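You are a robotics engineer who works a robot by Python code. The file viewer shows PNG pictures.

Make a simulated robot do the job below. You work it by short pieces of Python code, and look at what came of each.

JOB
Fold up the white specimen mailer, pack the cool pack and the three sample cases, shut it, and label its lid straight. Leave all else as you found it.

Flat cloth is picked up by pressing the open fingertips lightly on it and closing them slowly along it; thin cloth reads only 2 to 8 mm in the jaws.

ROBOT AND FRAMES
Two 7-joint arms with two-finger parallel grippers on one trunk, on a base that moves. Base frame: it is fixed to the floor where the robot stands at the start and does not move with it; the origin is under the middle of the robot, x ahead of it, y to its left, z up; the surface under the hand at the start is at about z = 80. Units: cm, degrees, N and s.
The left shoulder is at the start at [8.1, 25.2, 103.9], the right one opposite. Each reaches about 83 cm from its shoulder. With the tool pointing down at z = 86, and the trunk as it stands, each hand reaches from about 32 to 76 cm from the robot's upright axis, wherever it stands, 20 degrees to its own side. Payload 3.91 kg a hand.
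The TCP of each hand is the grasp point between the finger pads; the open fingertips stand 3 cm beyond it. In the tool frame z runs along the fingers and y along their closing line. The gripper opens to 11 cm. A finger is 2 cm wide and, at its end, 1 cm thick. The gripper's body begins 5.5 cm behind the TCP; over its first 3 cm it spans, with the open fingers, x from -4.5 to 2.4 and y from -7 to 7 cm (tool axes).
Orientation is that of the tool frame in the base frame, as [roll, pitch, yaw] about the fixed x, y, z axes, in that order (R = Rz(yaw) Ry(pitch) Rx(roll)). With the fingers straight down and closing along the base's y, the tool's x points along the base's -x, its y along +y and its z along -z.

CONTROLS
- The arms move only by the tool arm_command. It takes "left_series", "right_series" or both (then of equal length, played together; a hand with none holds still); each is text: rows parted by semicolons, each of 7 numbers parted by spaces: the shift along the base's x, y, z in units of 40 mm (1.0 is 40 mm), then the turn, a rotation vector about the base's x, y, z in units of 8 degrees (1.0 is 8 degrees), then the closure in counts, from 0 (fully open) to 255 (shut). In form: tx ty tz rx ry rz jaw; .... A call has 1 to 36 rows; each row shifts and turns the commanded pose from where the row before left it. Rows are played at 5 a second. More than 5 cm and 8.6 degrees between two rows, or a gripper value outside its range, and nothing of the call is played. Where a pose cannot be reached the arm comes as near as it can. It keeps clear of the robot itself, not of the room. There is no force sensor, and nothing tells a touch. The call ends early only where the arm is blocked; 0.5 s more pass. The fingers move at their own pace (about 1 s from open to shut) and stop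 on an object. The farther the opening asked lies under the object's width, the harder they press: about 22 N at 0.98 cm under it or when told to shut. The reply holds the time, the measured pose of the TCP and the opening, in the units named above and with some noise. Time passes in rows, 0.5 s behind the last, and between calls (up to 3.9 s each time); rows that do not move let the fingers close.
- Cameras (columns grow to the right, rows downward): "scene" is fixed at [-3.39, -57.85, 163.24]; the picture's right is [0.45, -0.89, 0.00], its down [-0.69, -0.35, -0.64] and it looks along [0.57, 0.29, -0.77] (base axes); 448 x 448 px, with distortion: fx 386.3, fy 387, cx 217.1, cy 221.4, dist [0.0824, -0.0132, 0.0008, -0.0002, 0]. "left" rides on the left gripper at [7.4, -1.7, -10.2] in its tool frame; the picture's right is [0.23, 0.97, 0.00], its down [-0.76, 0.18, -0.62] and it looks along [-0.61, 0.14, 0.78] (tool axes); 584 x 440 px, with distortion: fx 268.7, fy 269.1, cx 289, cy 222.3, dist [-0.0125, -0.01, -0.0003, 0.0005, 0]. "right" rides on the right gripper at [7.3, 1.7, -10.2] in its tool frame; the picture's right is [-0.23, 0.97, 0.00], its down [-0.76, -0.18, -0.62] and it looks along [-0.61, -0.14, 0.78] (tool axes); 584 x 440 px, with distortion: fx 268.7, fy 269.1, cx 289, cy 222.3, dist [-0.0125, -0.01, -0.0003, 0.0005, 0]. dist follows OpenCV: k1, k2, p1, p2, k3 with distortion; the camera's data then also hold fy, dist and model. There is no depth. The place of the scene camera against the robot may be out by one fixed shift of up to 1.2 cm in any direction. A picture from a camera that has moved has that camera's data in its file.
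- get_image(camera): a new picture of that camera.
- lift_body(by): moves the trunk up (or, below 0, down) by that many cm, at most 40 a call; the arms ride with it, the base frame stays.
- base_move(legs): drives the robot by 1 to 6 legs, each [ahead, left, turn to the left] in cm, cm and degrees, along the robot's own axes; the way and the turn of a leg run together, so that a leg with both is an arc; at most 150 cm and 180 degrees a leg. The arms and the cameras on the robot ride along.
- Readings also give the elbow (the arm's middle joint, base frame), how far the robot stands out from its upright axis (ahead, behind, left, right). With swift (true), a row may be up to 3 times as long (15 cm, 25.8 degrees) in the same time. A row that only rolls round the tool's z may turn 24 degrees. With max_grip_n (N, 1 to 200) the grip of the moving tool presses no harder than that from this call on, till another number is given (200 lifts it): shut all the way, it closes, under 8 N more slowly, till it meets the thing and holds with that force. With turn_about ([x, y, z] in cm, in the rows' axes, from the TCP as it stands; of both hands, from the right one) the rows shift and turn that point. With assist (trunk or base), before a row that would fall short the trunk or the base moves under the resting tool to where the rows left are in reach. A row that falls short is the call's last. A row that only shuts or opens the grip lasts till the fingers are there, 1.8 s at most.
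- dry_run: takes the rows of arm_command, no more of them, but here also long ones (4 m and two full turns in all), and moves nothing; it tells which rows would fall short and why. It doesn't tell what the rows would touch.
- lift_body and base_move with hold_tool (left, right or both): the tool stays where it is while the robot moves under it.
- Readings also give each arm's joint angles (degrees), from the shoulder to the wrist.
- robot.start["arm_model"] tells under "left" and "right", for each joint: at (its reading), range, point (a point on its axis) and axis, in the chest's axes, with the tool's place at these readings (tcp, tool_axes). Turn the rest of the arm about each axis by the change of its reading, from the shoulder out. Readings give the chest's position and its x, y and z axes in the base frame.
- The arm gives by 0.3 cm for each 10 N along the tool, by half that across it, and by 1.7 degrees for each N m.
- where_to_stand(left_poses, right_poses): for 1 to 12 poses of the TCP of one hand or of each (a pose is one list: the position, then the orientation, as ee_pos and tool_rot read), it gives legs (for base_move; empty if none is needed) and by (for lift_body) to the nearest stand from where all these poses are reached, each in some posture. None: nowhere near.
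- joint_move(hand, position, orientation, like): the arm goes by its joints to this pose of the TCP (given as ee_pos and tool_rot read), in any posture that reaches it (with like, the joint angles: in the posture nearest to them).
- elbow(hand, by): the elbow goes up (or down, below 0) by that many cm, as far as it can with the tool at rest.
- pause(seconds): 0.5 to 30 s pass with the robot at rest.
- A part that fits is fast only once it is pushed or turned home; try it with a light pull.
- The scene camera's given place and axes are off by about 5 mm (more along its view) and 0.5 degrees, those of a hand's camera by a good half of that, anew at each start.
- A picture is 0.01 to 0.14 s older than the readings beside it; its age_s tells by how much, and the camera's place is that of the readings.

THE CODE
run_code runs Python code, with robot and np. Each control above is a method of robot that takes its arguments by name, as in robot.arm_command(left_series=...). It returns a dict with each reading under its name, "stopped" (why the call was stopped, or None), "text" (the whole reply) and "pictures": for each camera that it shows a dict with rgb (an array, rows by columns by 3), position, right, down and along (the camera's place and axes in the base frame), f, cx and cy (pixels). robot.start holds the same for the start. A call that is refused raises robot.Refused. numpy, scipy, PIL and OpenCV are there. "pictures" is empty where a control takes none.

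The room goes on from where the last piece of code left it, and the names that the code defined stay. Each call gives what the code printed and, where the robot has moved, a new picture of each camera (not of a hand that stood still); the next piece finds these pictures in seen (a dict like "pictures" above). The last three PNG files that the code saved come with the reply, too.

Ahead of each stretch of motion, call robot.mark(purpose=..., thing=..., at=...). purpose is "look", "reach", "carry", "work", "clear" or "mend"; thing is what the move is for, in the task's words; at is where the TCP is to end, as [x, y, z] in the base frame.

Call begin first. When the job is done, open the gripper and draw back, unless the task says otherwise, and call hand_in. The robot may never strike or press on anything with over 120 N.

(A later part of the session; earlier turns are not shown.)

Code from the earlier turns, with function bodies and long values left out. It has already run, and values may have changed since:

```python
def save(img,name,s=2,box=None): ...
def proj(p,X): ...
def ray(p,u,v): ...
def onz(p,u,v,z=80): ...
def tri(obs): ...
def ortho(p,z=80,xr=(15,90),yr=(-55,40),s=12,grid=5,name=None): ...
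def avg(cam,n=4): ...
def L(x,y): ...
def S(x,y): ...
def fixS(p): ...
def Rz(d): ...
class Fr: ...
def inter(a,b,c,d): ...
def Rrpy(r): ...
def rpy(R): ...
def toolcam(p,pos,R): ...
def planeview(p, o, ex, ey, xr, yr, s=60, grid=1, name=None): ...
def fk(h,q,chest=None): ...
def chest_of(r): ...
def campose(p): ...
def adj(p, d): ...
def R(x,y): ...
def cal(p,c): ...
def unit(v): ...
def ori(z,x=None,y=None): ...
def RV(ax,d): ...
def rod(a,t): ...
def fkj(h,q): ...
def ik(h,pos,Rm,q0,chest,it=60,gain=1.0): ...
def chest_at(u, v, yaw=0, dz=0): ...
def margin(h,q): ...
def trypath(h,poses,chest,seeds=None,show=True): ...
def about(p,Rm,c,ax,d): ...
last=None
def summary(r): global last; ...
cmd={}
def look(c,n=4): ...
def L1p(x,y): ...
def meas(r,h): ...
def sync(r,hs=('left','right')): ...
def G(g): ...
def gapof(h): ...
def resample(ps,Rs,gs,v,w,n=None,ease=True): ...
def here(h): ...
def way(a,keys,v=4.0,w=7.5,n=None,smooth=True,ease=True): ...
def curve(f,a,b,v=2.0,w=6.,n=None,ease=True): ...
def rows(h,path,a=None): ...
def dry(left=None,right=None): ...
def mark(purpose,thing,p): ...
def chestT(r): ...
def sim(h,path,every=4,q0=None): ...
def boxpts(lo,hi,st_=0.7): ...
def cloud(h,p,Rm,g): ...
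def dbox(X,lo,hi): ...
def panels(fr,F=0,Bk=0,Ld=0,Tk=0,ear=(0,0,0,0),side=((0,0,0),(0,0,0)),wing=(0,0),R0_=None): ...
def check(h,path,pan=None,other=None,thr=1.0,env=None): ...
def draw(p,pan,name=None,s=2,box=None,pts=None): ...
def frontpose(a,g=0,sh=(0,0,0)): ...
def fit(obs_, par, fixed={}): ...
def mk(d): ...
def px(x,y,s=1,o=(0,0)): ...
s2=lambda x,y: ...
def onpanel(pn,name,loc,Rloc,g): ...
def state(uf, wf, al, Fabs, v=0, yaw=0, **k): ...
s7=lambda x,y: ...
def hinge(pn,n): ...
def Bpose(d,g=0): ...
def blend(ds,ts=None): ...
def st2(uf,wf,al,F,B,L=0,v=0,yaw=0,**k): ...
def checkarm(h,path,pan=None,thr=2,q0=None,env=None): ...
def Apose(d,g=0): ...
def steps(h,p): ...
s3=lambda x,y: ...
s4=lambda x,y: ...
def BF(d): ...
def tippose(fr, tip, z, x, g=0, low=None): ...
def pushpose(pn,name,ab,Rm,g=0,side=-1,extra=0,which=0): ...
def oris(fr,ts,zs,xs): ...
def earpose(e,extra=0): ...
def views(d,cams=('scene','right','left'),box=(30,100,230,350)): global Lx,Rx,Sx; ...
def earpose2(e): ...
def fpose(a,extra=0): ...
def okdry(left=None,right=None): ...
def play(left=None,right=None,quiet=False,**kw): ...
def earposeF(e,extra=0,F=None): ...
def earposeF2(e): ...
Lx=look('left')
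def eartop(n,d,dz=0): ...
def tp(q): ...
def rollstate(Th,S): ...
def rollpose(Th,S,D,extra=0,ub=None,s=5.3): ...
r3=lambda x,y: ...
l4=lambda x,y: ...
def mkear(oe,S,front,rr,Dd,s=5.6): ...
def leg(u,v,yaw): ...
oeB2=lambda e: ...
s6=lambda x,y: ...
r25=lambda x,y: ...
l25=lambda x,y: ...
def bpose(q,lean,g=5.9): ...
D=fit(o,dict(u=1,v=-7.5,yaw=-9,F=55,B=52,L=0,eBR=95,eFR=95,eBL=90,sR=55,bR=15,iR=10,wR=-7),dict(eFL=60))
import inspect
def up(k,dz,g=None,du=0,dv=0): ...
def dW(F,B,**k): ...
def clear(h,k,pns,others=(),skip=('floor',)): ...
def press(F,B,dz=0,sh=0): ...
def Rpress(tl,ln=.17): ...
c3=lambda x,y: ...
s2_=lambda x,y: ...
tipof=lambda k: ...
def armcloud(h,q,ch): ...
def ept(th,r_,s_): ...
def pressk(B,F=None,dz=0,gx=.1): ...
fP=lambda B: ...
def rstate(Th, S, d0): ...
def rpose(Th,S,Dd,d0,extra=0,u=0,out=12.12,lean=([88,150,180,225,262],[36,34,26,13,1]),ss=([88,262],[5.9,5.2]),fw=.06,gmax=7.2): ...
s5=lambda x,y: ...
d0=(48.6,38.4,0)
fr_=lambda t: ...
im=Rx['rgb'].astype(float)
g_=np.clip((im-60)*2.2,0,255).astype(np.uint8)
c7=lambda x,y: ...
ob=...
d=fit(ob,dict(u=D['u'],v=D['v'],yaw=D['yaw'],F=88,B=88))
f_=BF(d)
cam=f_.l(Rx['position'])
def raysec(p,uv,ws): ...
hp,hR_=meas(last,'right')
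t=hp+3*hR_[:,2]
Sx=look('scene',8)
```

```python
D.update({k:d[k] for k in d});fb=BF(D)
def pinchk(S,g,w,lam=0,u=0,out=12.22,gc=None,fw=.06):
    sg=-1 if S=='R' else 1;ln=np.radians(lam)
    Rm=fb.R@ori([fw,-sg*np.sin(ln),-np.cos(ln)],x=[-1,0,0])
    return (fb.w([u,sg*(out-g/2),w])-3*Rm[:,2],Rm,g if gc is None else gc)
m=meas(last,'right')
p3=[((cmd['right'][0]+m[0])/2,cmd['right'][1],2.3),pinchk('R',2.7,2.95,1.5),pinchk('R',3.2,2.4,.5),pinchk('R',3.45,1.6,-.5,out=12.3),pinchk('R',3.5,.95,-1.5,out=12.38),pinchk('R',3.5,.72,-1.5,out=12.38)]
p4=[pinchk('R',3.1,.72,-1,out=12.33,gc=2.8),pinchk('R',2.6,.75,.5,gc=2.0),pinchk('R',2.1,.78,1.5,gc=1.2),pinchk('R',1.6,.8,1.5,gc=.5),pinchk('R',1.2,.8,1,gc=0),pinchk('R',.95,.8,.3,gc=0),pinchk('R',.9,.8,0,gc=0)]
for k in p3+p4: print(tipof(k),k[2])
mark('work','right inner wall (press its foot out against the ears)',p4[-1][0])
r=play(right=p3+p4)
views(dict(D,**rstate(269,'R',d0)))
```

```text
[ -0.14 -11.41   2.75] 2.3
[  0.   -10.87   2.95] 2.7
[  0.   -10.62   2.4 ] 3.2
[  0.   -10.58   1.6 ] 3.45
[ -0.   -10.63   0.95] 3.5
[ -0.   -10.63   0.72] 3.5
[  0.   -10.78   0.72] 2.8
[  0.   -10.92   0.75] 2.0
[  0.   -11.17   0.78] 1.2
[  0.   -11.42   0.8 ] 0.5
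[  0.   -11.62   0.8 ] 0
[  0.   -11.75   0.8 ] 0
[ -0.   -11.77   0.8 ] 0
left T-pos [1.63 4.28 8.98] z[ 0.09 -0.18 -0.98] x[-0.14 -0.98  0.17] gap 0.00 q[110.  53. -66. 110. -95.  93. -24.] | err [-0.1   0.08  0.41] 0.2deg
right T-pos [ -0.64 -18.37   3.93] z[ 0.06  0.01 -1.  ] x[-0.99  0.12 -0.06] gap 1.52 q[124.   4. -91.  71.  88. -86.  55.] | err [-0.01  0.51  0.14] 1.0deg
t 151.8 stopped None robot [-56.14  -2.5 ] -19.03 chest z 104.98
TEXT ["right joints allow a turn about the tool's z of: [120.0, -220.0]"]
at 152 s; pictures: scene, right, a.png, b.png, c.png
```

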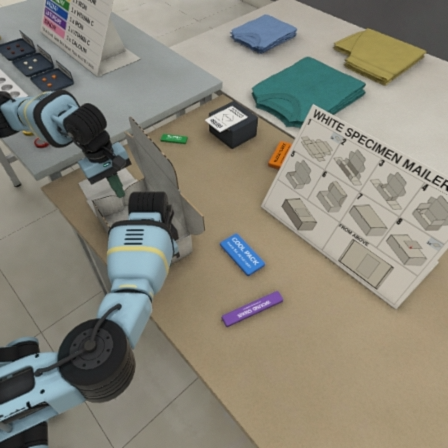

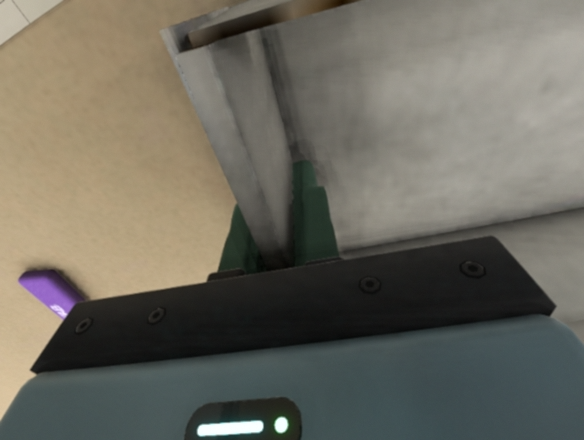

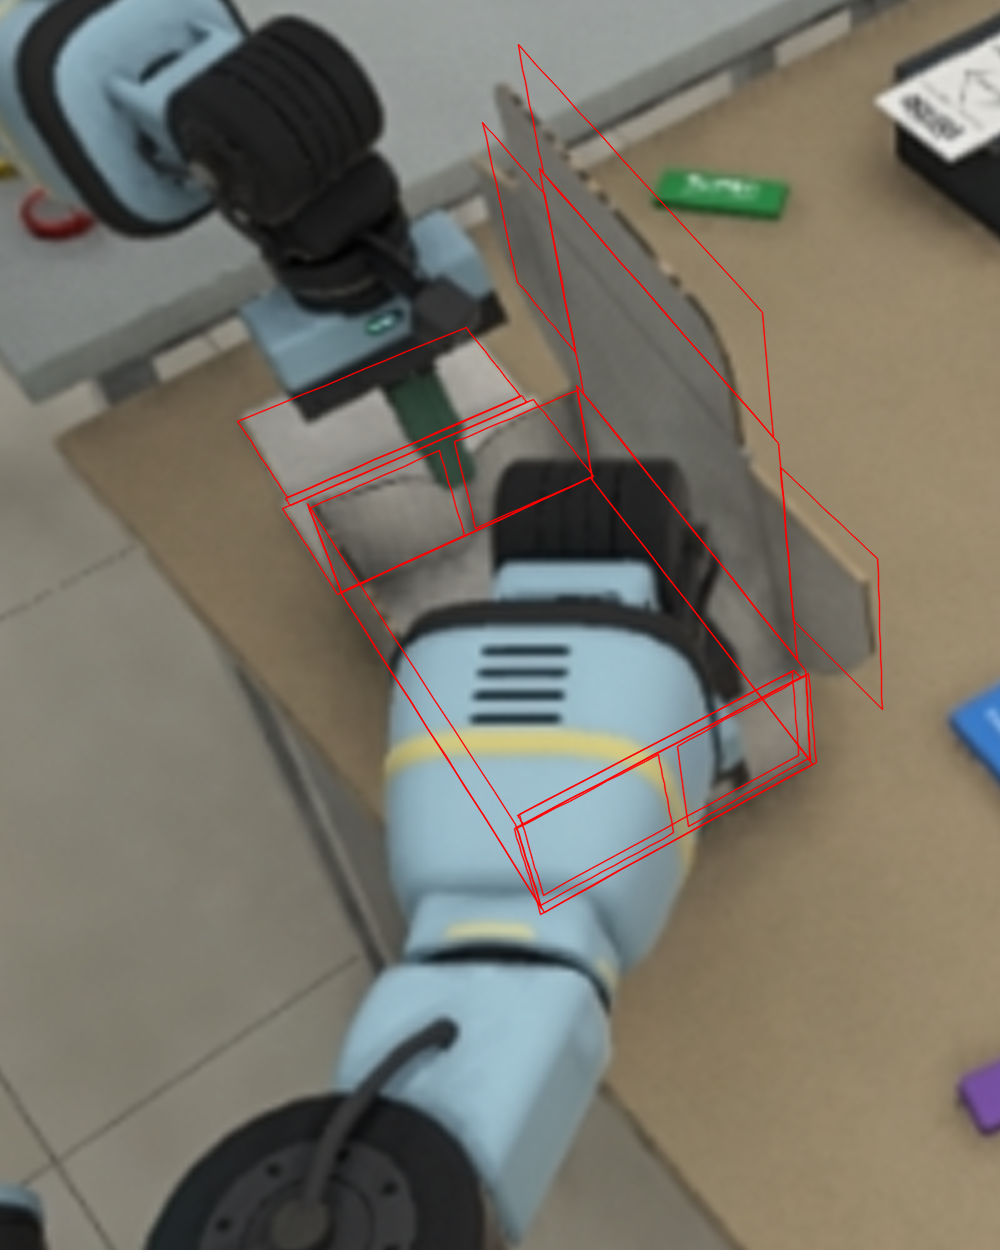

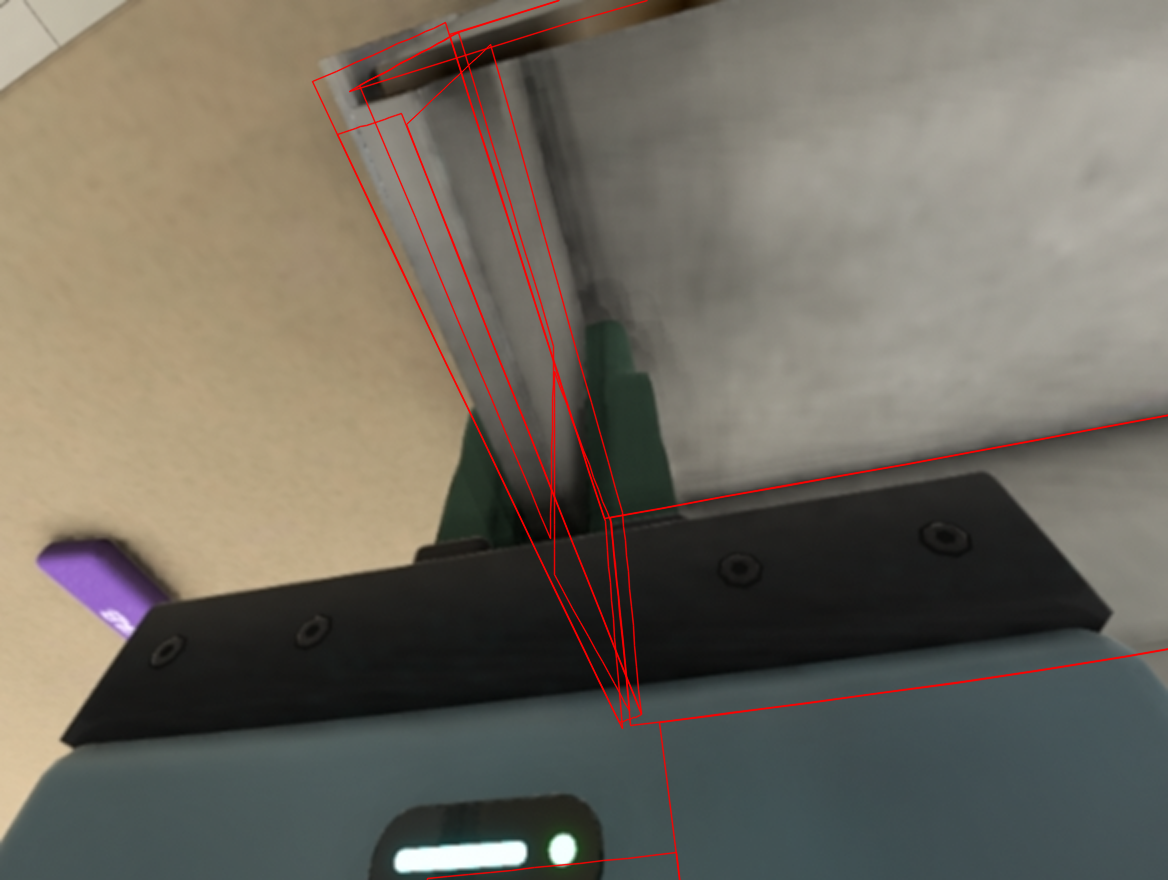

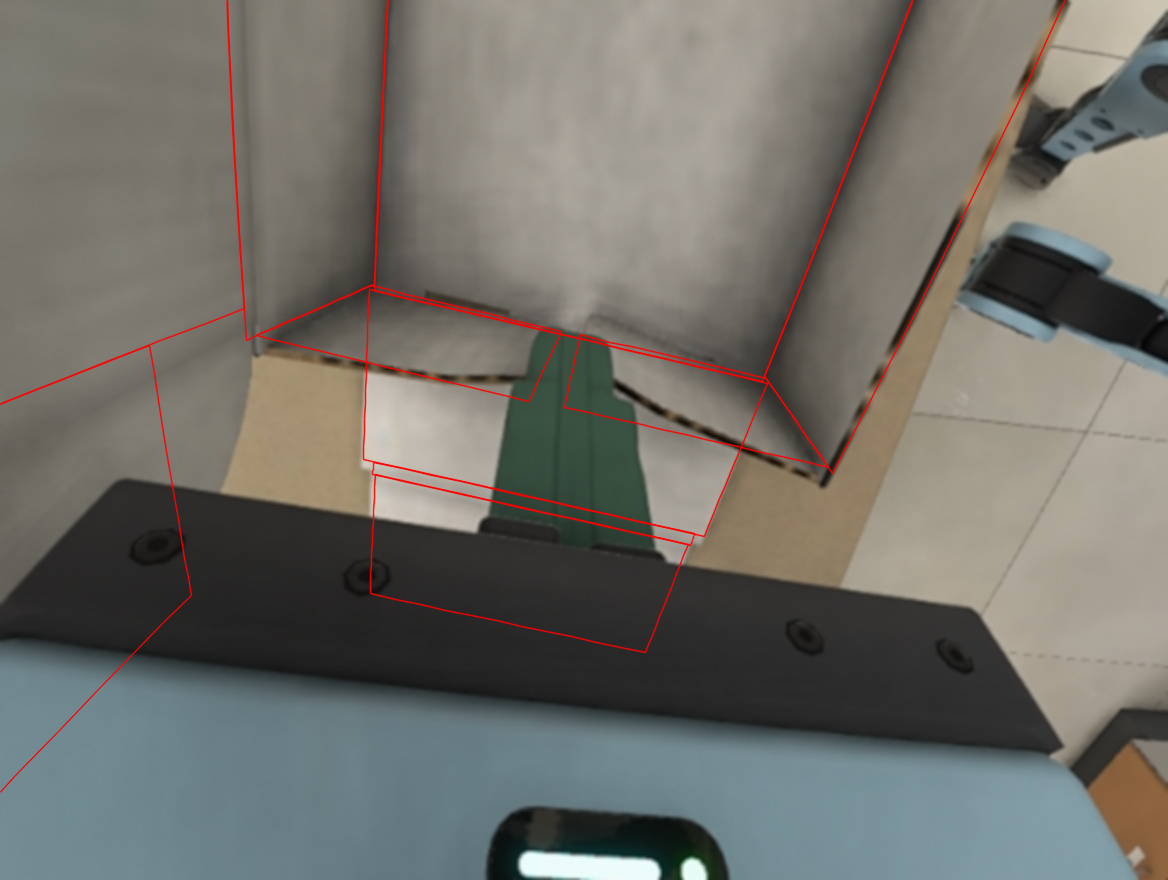

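```python
p5=[pinchk('R',1.4,.9,1.7,gc=0),pinchk('R',1.3,.96,3.4,gc=0),pinchk('R',1.2,1.0,4.6,gc=0),pinchk('R',1.1,1.0,5,gc=0),pinchk('R',1.0,1.0,5,gc=0)]
mark('work','right inner wall (rock it home)',p5[-1][0])
r=play(right=p5)
Rx=look('right');save(Rx['rgb'],'b.png',s=4,box=(130,0,420,290))
```

```text
left T-pos [1.64 4.31 8.98] z[ 0.09 -0.18 -0.98] x[-0.14 -0.98  0.17] gap 0.00 q[110.  53. -66. 110. -95.  93. -24.] | err [-0.08  0.11  0.41] 0.3deg
right T-pos [ -0.6  -18.57   3.94] z[ 0.06  0.03 -1.  ] x[-0.99  0.12 -0.06] gap 1.10 q[123.   5. -91.  72.  88. -85.  55.] | err [ 0.06  0.52 -0.04] 2.7deg
t 153.1 stopped None robot [-56.14  -2.5 ] -19.03 chest z 104.98
TEXT ["right joints allow a turn about the tool's z of: [120.0, -220.0]"]
at 153 s; pictures: scene, b.png
```

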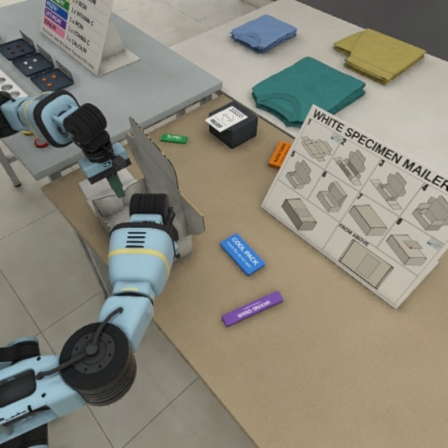

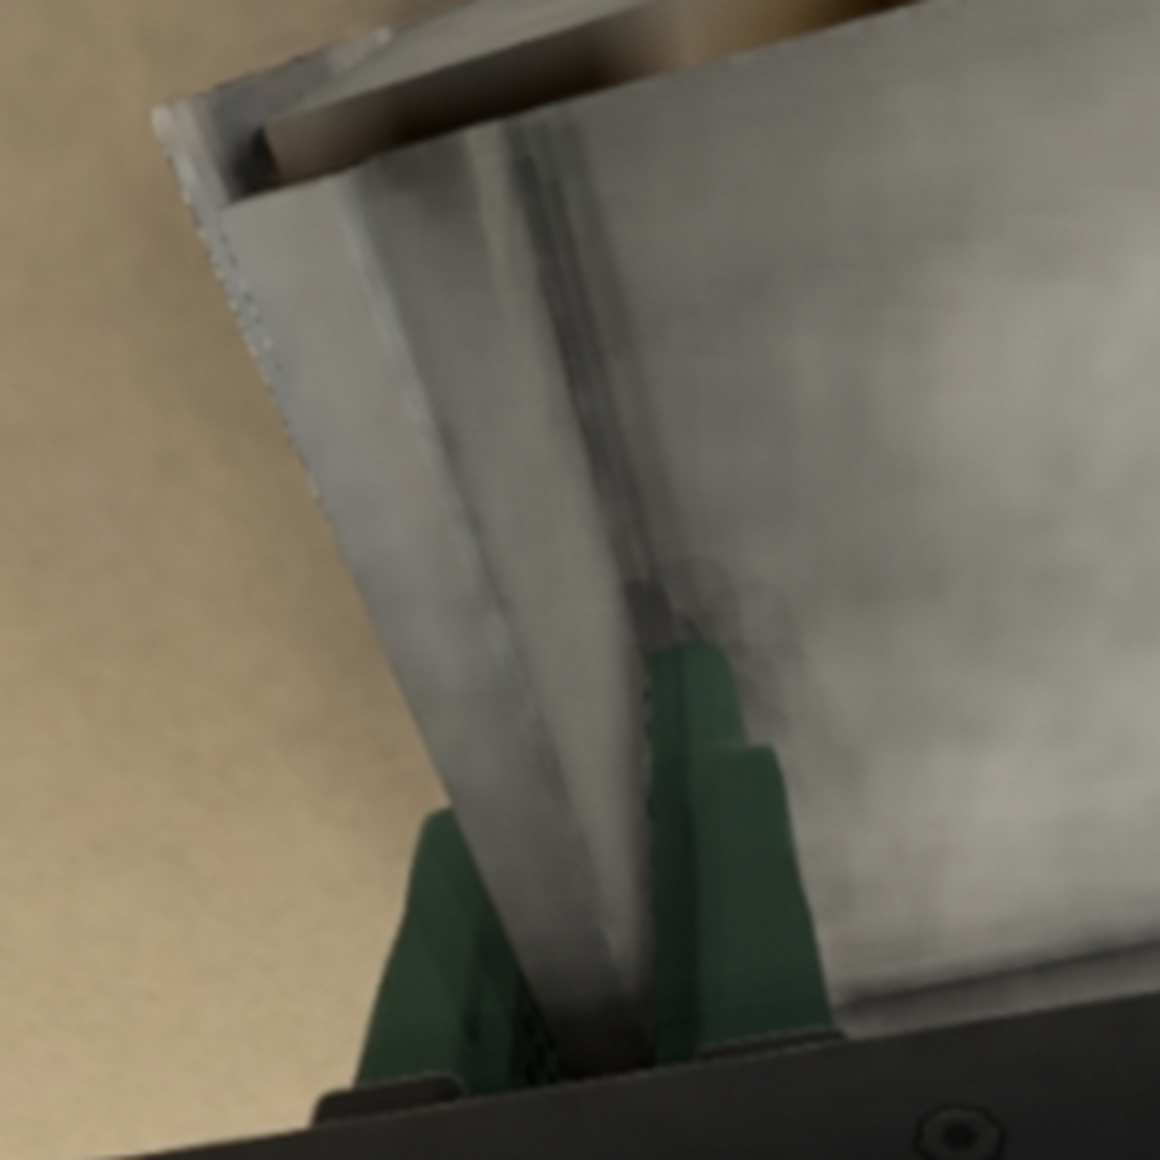

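```python
p6=[pinchk('R',1.0,1.0,3,gc=0),pinchk('R',.95,1.0,1.2,gc=0),pinchk('R',.9,1.0,.3,gc=0),pinchk('R',.9,1.0,.3,gc=0)]
r=play(right=p6);print(r['text'][-250:])
Rx=look('right');save(Rx['rgb'],'b.png',s=4,box=(130,0,420,290))
```

```text
left T-pos [1.64 4.26 8.98] z[ 0.09 -0.18 -0.98] x[-0.14 -0.98  0.17] gap 0.00 q[110.  53. -66. 110. -95.  93. -24.] | err [-0.08  0.07  0.41] 0.2deg
right T-pos [ -0.58 -18.61   3.96] z[ 0.06 -0.01 -1.  ] x[-0.99  0.12 -0.06] gap 0.87 q[124.   4. -91.  71.  88. -87.  55.] | err [ 0.05  0.29 -0.03] 0.3deg
t 154.2 stopped None robot [-56.14  -2.5 ] -19.03 chest z 104.98
TEXT ["right joints allow a turn about the tool's z of: [120.0, -220.0]"]
 travel left (down, up): [-29.8, 21.7]
robot x, y, heading: [-8.54, 14.49, -41.0]
stands out: [61.8, 31.6, 57.8, 31.7]
chest position: [-3.34, 9.99, 104.98]
chest axes: [[0.6296, -0.5449, -0.5538], [0.6544, 0.7561, 0.0001], [0.4187, -0.3625, 0.8326]]
at 154 s; pictures: scene, b.png
```

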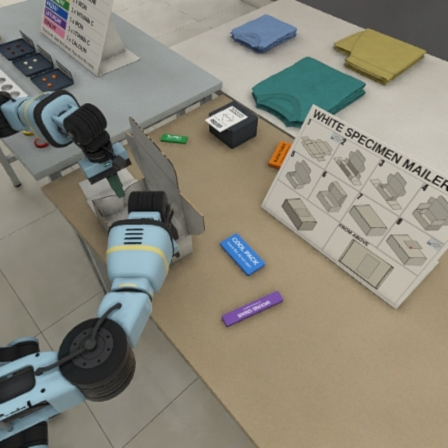

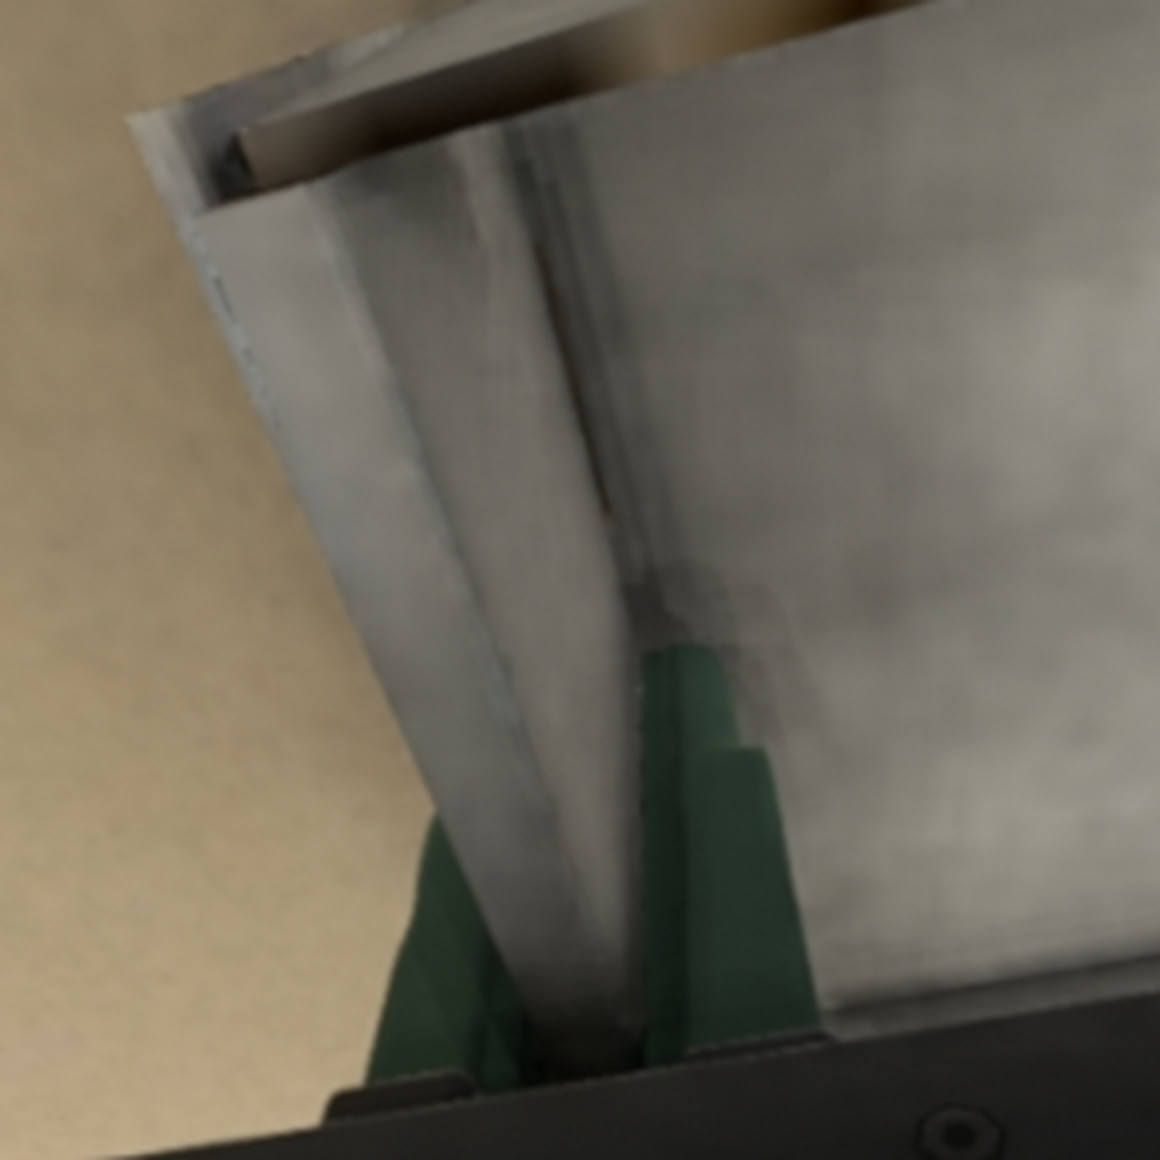

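```python
p7=[pinchk('R',.9,.7,.3,gc=0,out=12.1),pinchk('R',.9,.35,.3,gc=0.2,out=12.05),pinchk('R',.9,.05,.3,gc=0.2,out=12.05),pinchk('R',.9,-.1,.3,gc=0.2,out=12.05)]
mark('work','right inner wall (press its top down, tabs into the slots)',p7[-1][0])
r=play(right=p7);print(r['text'][:120],r.keys())
Rx=look('right');save(Rx['rgb'],'b.png',s=4,box=(130,0,420,290))
```

```text
left T-pos [1.63 4.23 8.98] z[ 0.09 -0.18 -0.98] x[-0.14 -0.98  0.17] gap 0.00 q[110.  53. -66. 110. -95.  93. -24.] | err [-0.1   0.03  0.41] 0.5deg
right T-pos [ -0.56 -18.61   3.94] z[ 0.06 -0.01 -1.  ] x[-0.99  0.12 -0.06] gap 0.87 q[123.   4. -91.  70.  88. -87.  54.] | err [0.05 0.12 1.05] 0.3deg
t 155.3 stopped None robot [-56.14  -2.5 ] -19.03 chest z 104.81
TEXT ["right joints allow a turn about the tool's z of: [120.0, -220.0]"]
time: 155.3
left_ee_pos: [47.55, -0.88, 88.98]
left_tool_rot: [-173.3, -9.7, -120.1]
left_finger_gap: 0.0
left_joint ang dict_keys(['stopped', 'text', 'time', 'left_ee_pos', 'left_tool_rot', 'left_finger_gap', 'left_joint angles', 'left_elbow', 'right_ee_pos', 'right_tool_rot', 'right_finger_gap', 'right_joint angles', 'right_elbow', "right joints allow a turn about the tool's z of", 'trunk travel left (down, up)', 'robot x, y, heading', 'stands out', 'chest position', 'chest axes', 'pictures'])
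at 155 s; pictures: scene, b.png
```

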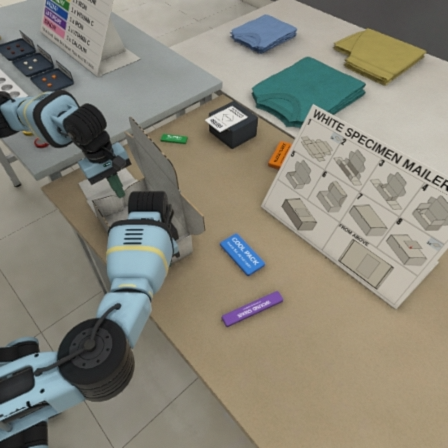

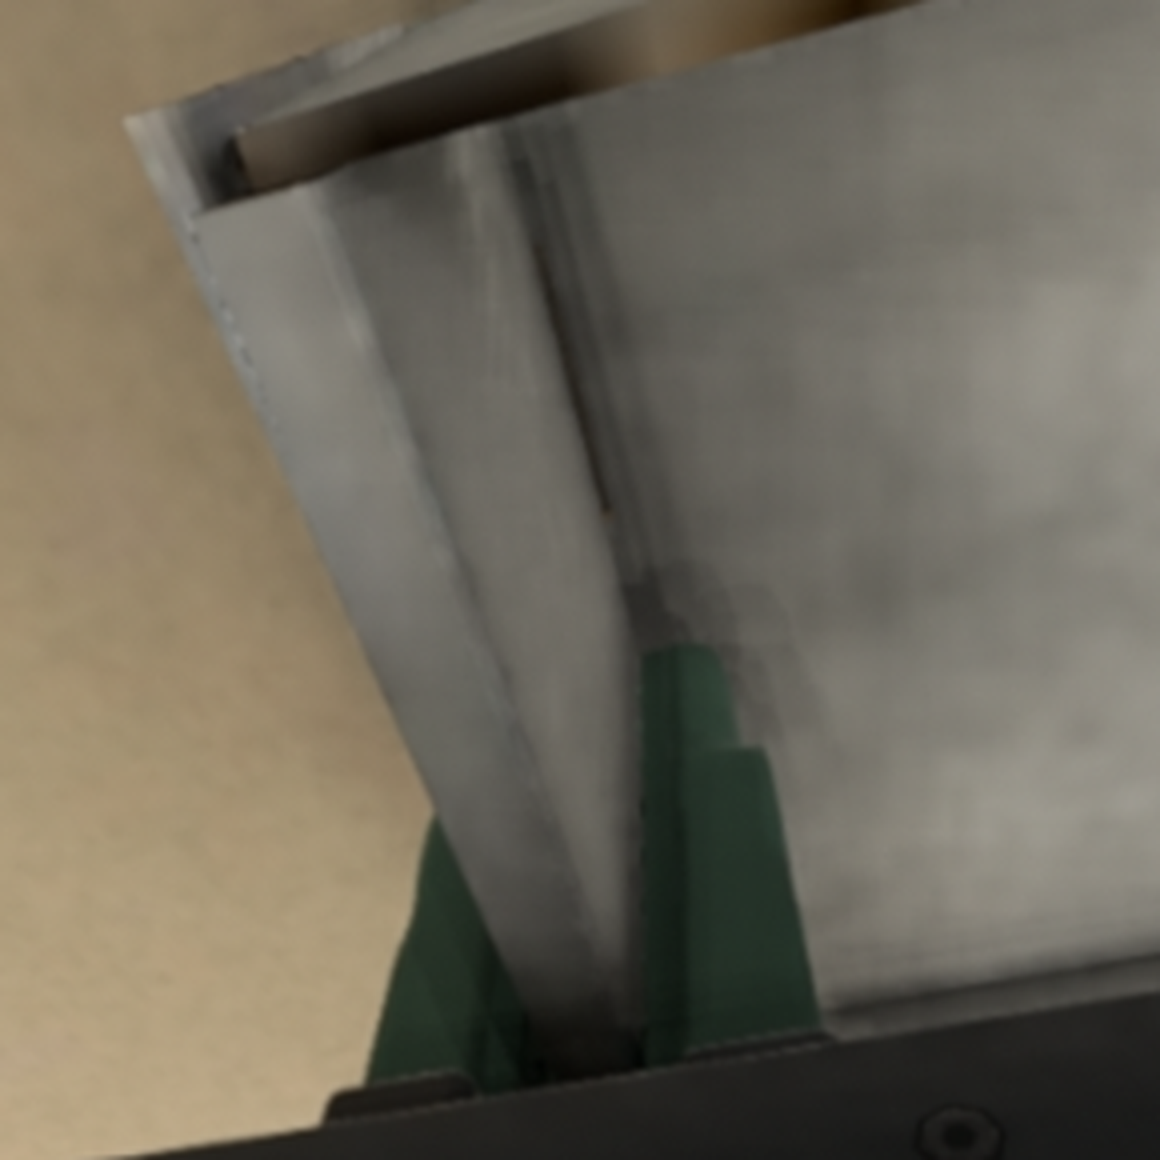

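```python
p8=[pinchk('R',.9,.45,.3,gc=0.2,out=12.05),pinchk('R',.9,.55,.3,gc=.75,out=12.05),pinchk('R',.9,.55,.3,gc=.75,out=12.05),pinchk('R',.9,.6,.3,gc=.75,out=12.05),pinchk('R',.9,.9,.3,gc=2.2,out=12.05),pinchk('R',.9,1.2,.3,gc=2.2,out=12.05)]
R_before=Rx
r=play(right=p8)
Rx=look('right');save(Rx['rgb'],'b.png',s=4,box=(130,0,420,290))
```

```text
left T-pos [1.66 4.26 8.98] z[ 0.09 -0.18 -0.98] x[-0.14 -0.98  0.17] gap 0.00 q[110.  53. -66. 110. -95.  93. -24.] | err [-0.07  0.06  0.41] 0.3deg
right T-pos [ -0.46 -18.47   4.19] z[ 0.05  0.   -1.  ] x[-0.99  0.12 -0.05] gap 2.30 q[123.   4. -91.  70.  88. -87.  54.] | err [ 0.15  0.26 -0.  ] 0.5deg
t 157.2 stopped None robot [-56.14  -2.5 ] -19.03 chest z 104.82
TEXT ["right joints allow a turn about the tool's z of: [110.0, -220.0]"]
at 157 s; pictures: scene, right, b.png
```

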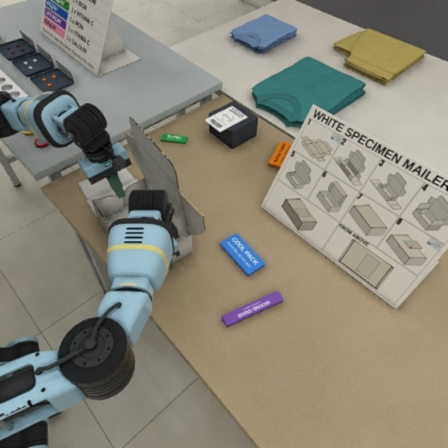

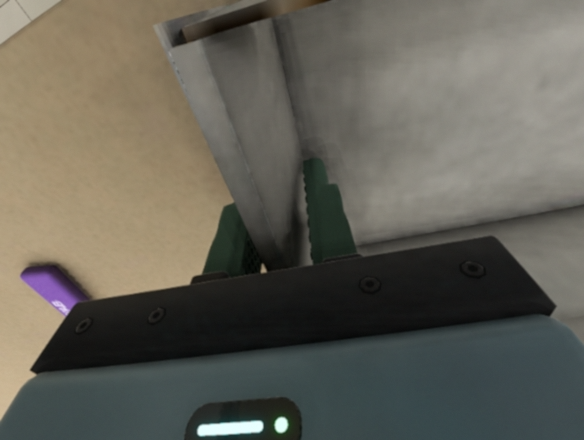

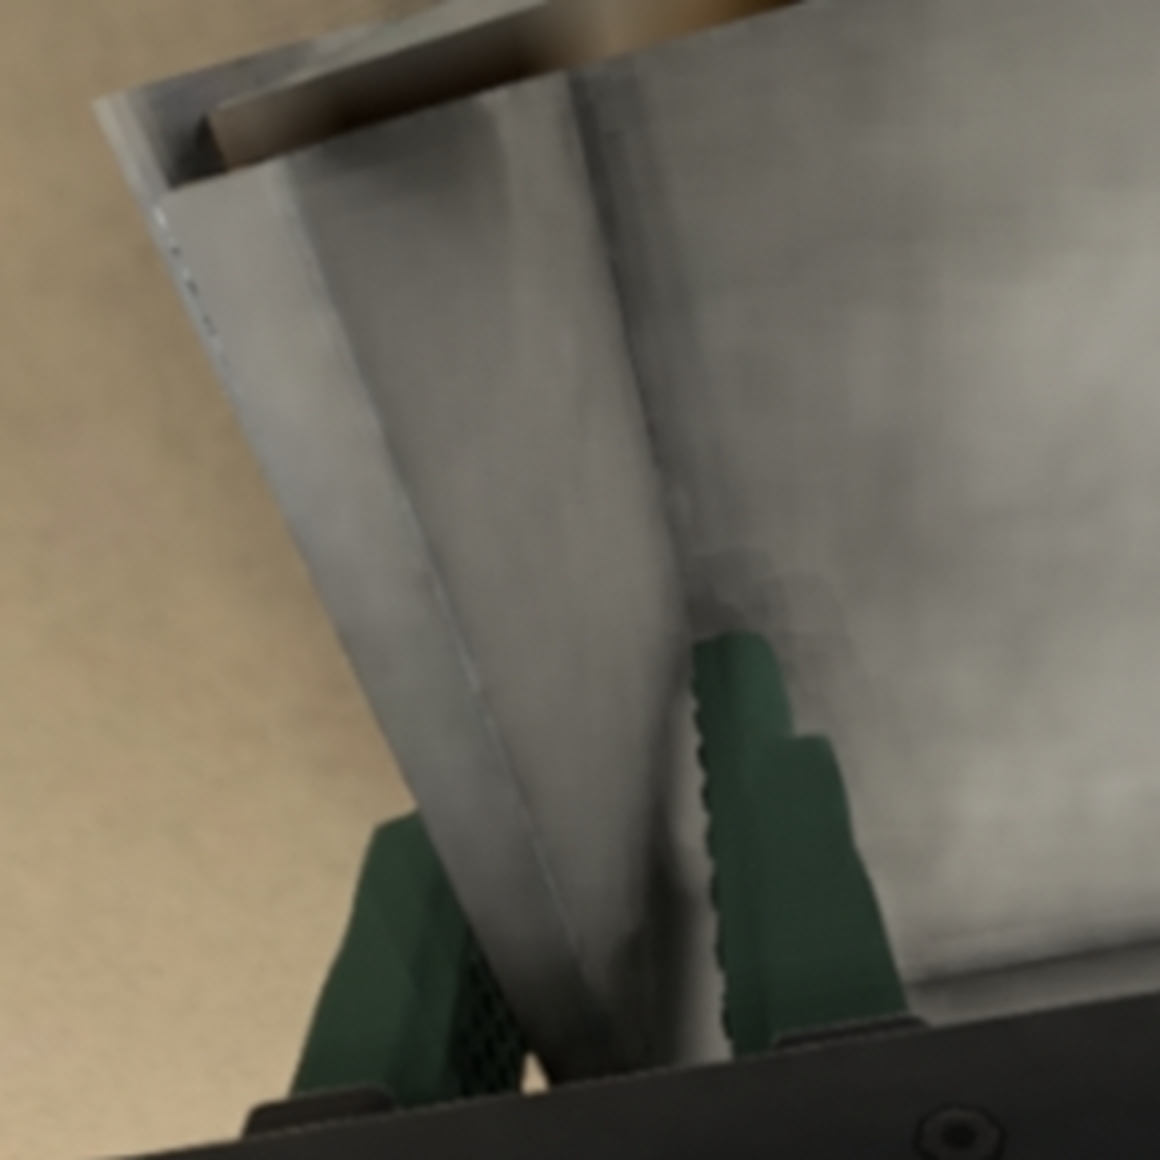

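```python
sync(last,['right'])
D.update(u=.86,v=-6.99,yaw=-6.7);fb=BF(D)
print(tipof(here('right')))
pk_=lambda g,w,lam,gc,o=12.16:pinchk('R',g,w,lam,gc=gc,out=o)
p9=[pk_(1.9,1.2,1.5,1.4),pk_(1.4,1.2,3,.5),pk_(1.1,1.22,3.5,0),pk_(1.0,1.22,3,0),pk_(.9,1.2,1.2,0),pk_(.87,1.2,0,0)]
mark('mend','right inner wall (pinch it home again)',p9[-1][0])
r=play(right=p9);print(tipof(meas(r,'right')))
Rx=look('right');save(Rx['rgb'],'b.png',s=4,box=(130,0,420,290))
```

```text
[  0.18 -11.54   1.19]
left T-pos [1.73 4.28 9.06] z[ 0.09 -0.18 -0.98] x[-0.14 -0.98  0.17] gap 0.00 q[110.  53. -66. 110. -95.  94. -24.] | err [0.01 0.08 0.49] 0.3deg
right T-pos [ -0.93 -18.72   4.25] z[ 0.06 -0.01 -1.  ] x[-0.99  0.12 -0.06] gap 0.91 q[125.   5. -92.  72.  89. -86.  56.] | err [-0.24 -0.1   0.06] 0.4deg
t 158.8 stopped None robot [-56.14  -2.5 ] -19.03 chest z 104.53
TEXT ["right joints allow a turn about the tool's z of: [120.0, -220.0]"]
[ -0.21 -11.85   1.26]
at 159 s; pictures: scene, right, b.png
```

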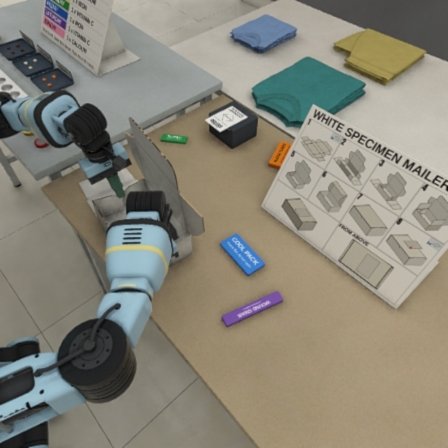

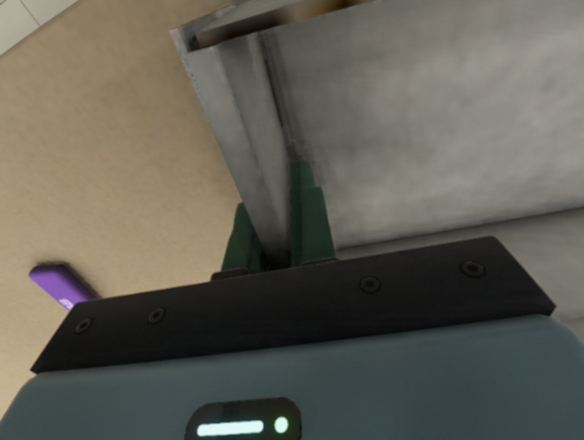

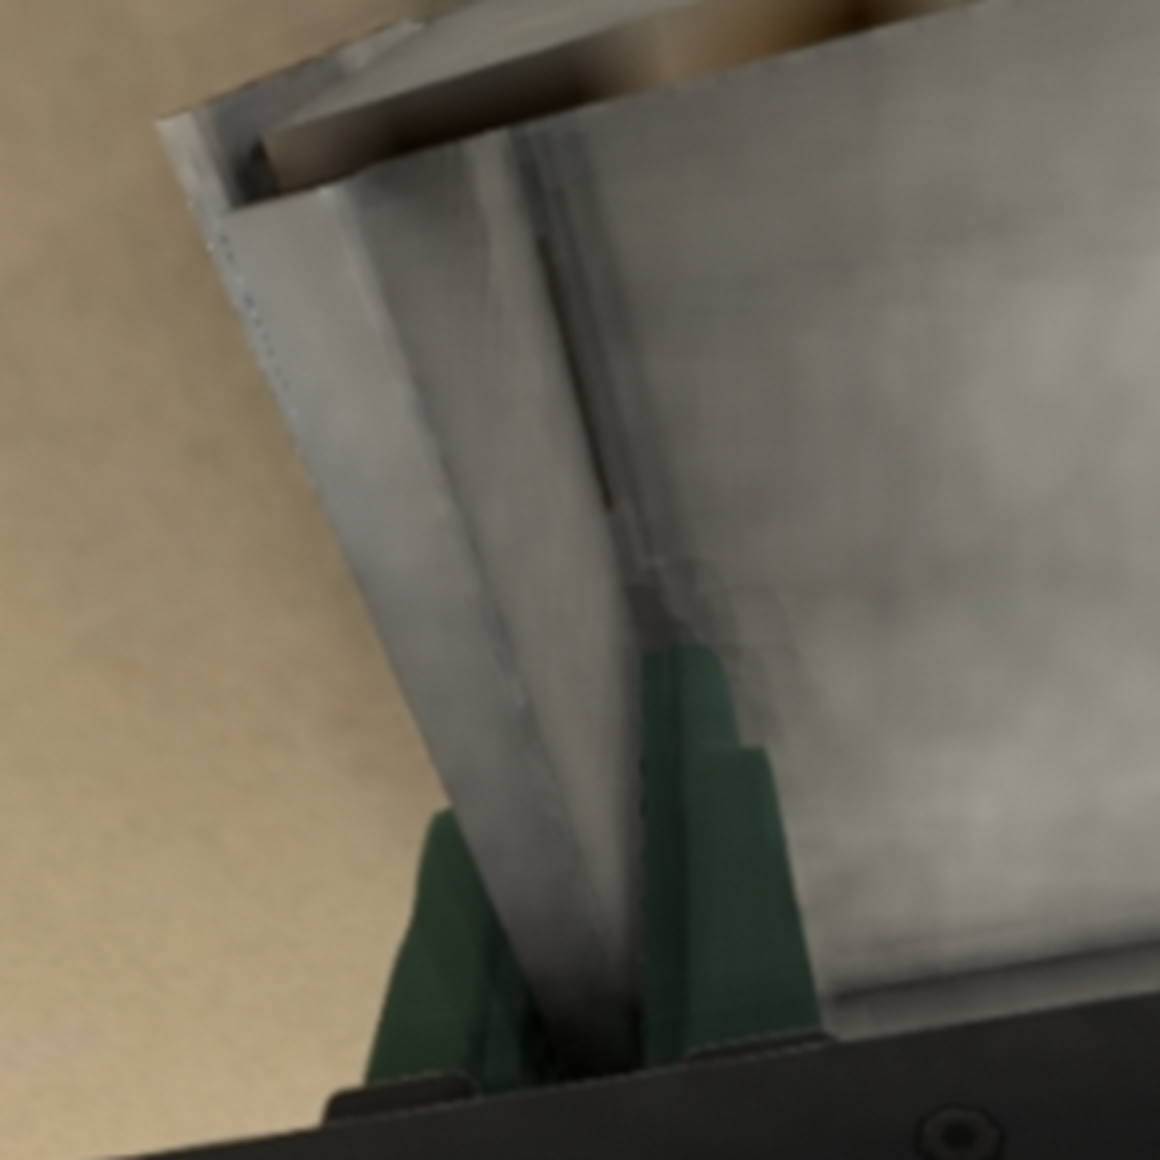

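```python
w0=tipof(meas(last,'right'))[2]
mark('work','right inner wall (press its top down, tabs into the slots)',pk_(.87,.7,0,0)[0])
r=play(right=[pk_(.87,.85,0,0,12.2),pk_(.87,.45,0,0,12.32),pk_(.87,.1,0,0,12.42),pk_(.87,-.15,0,0,12.48)],quiet=True)
for wc in (-.15,-.5,-.8):
    if wc<-.2: r=play(right=[pk_(.87,wc,0,0,12.5)],quiet=True)
    t_=tipof(meas(r,'right'));print(wc,t_,'slip %.2f'%(w0-t_[2]),'force %.0f'%((t_[2]-wc)/.03),r['right_finger_gap'])
    if w0-t_[2]>.3: break
summary(r)
Rx=look('right');save(Rx['rgb'],'b.png',s=4,box=(130,0,420,290))
```

```text
TEXT ["right joints allow a turn about the tool's z of: [120.0, -220.0]"]
-0.15 [ -0.13 -11.95   1.36] slip -0.10 force 50 0.94
TEXT ["right joints allow a turn about the tool's z of: [120.0, -220.0]"]
-0.5 [ -0.06 -11.9    0.75] slip 0.51 force 42 0.97
left T-pos [1.69 4.22 9.  ] z[ 0.09 -0.18 -0.98] x[-0.14 -0.98  0.17] gap 0.00 q[110.  53. -66. 110. -95.  94. -24.] | err [-0.03  0.02  0.43] 0.5deg
right T-pos [ -0.81 -18.78   3.74] z[ 0.08 -0.01 -1.  ] x[-0.99  0.12 -0.08] gap 0.97 q[124.   5. -92.  73.  88. -86.  56.] | err [-0.09  0.17  1.25] 1.0deg
t 160.5 stopped None robot [-56.14  -2.5 ] -19.03 chest z 104.56
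at 160 s; pictures: scene, right, b.png
```

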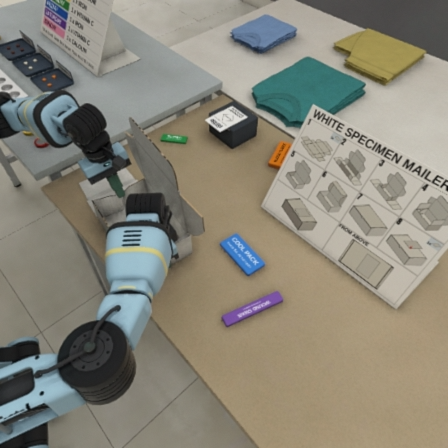

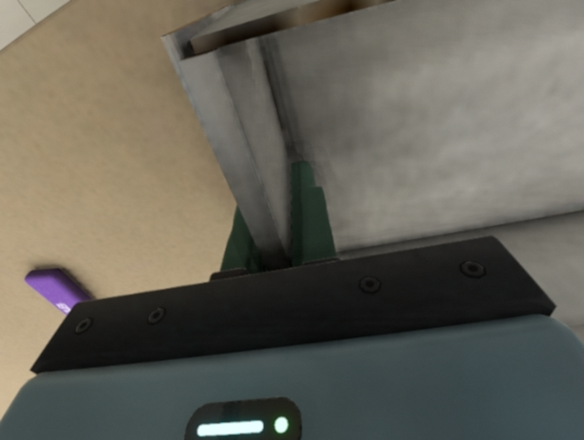

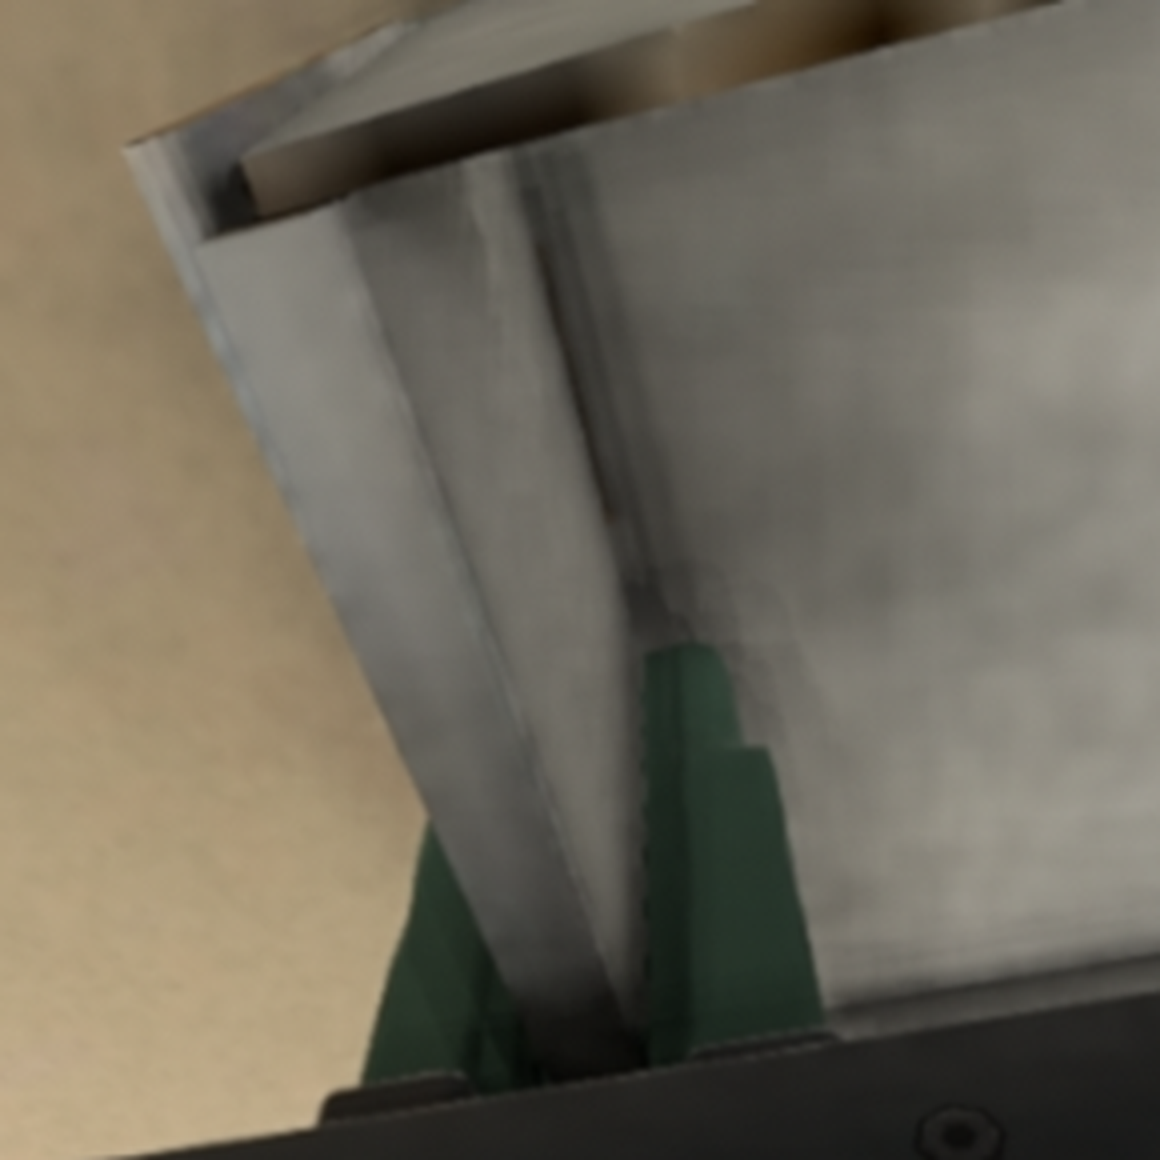

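```python
r=play(right=[pk_(.87,.05,0,0,12.45),pk_(.87,.55,0,0,12.35),pk_(.87,.65,0,2.0,12.3),pk_(.87,.8,0,2.0,12.3),pk_(.87,.9,0,2.0,12.3)])
print(tipof(meas(r,'right')))
Rx=look('right');save(Rx['rgb'],'b.png',s=4,box=(130,0,420,290))
```

```text
left T-pos [1.71 4.21 8.99] z[ 0.09 -0.18 -0.98] x[-0.14 -0.98  0.17] gap 0.00 q[111.  53. -66. 110. -95.  94. -24.] | err [-0.01  0.01  0.42] 0.3deg
right T-pos [ -0.97 -18.86   4.02] z[ 0.06 -0.01 -1.  ] x[-0.99  0.12 -0.06] gap 2.02 q[124.   5. -92.  72.  88. -86.  56.] | err [-0.27 -0.11  0.13] 0.2deg
t 161.6 stopped None robot [-56.14  -2.5 ] -19.03 chest z 104.58
TEXT ["right joints allow a turn about the tool's z of: [120.0, -220.0]"]
[ -0.25 -12.01   1.03]
at 162 s; pictures: scene, right, b.png
```

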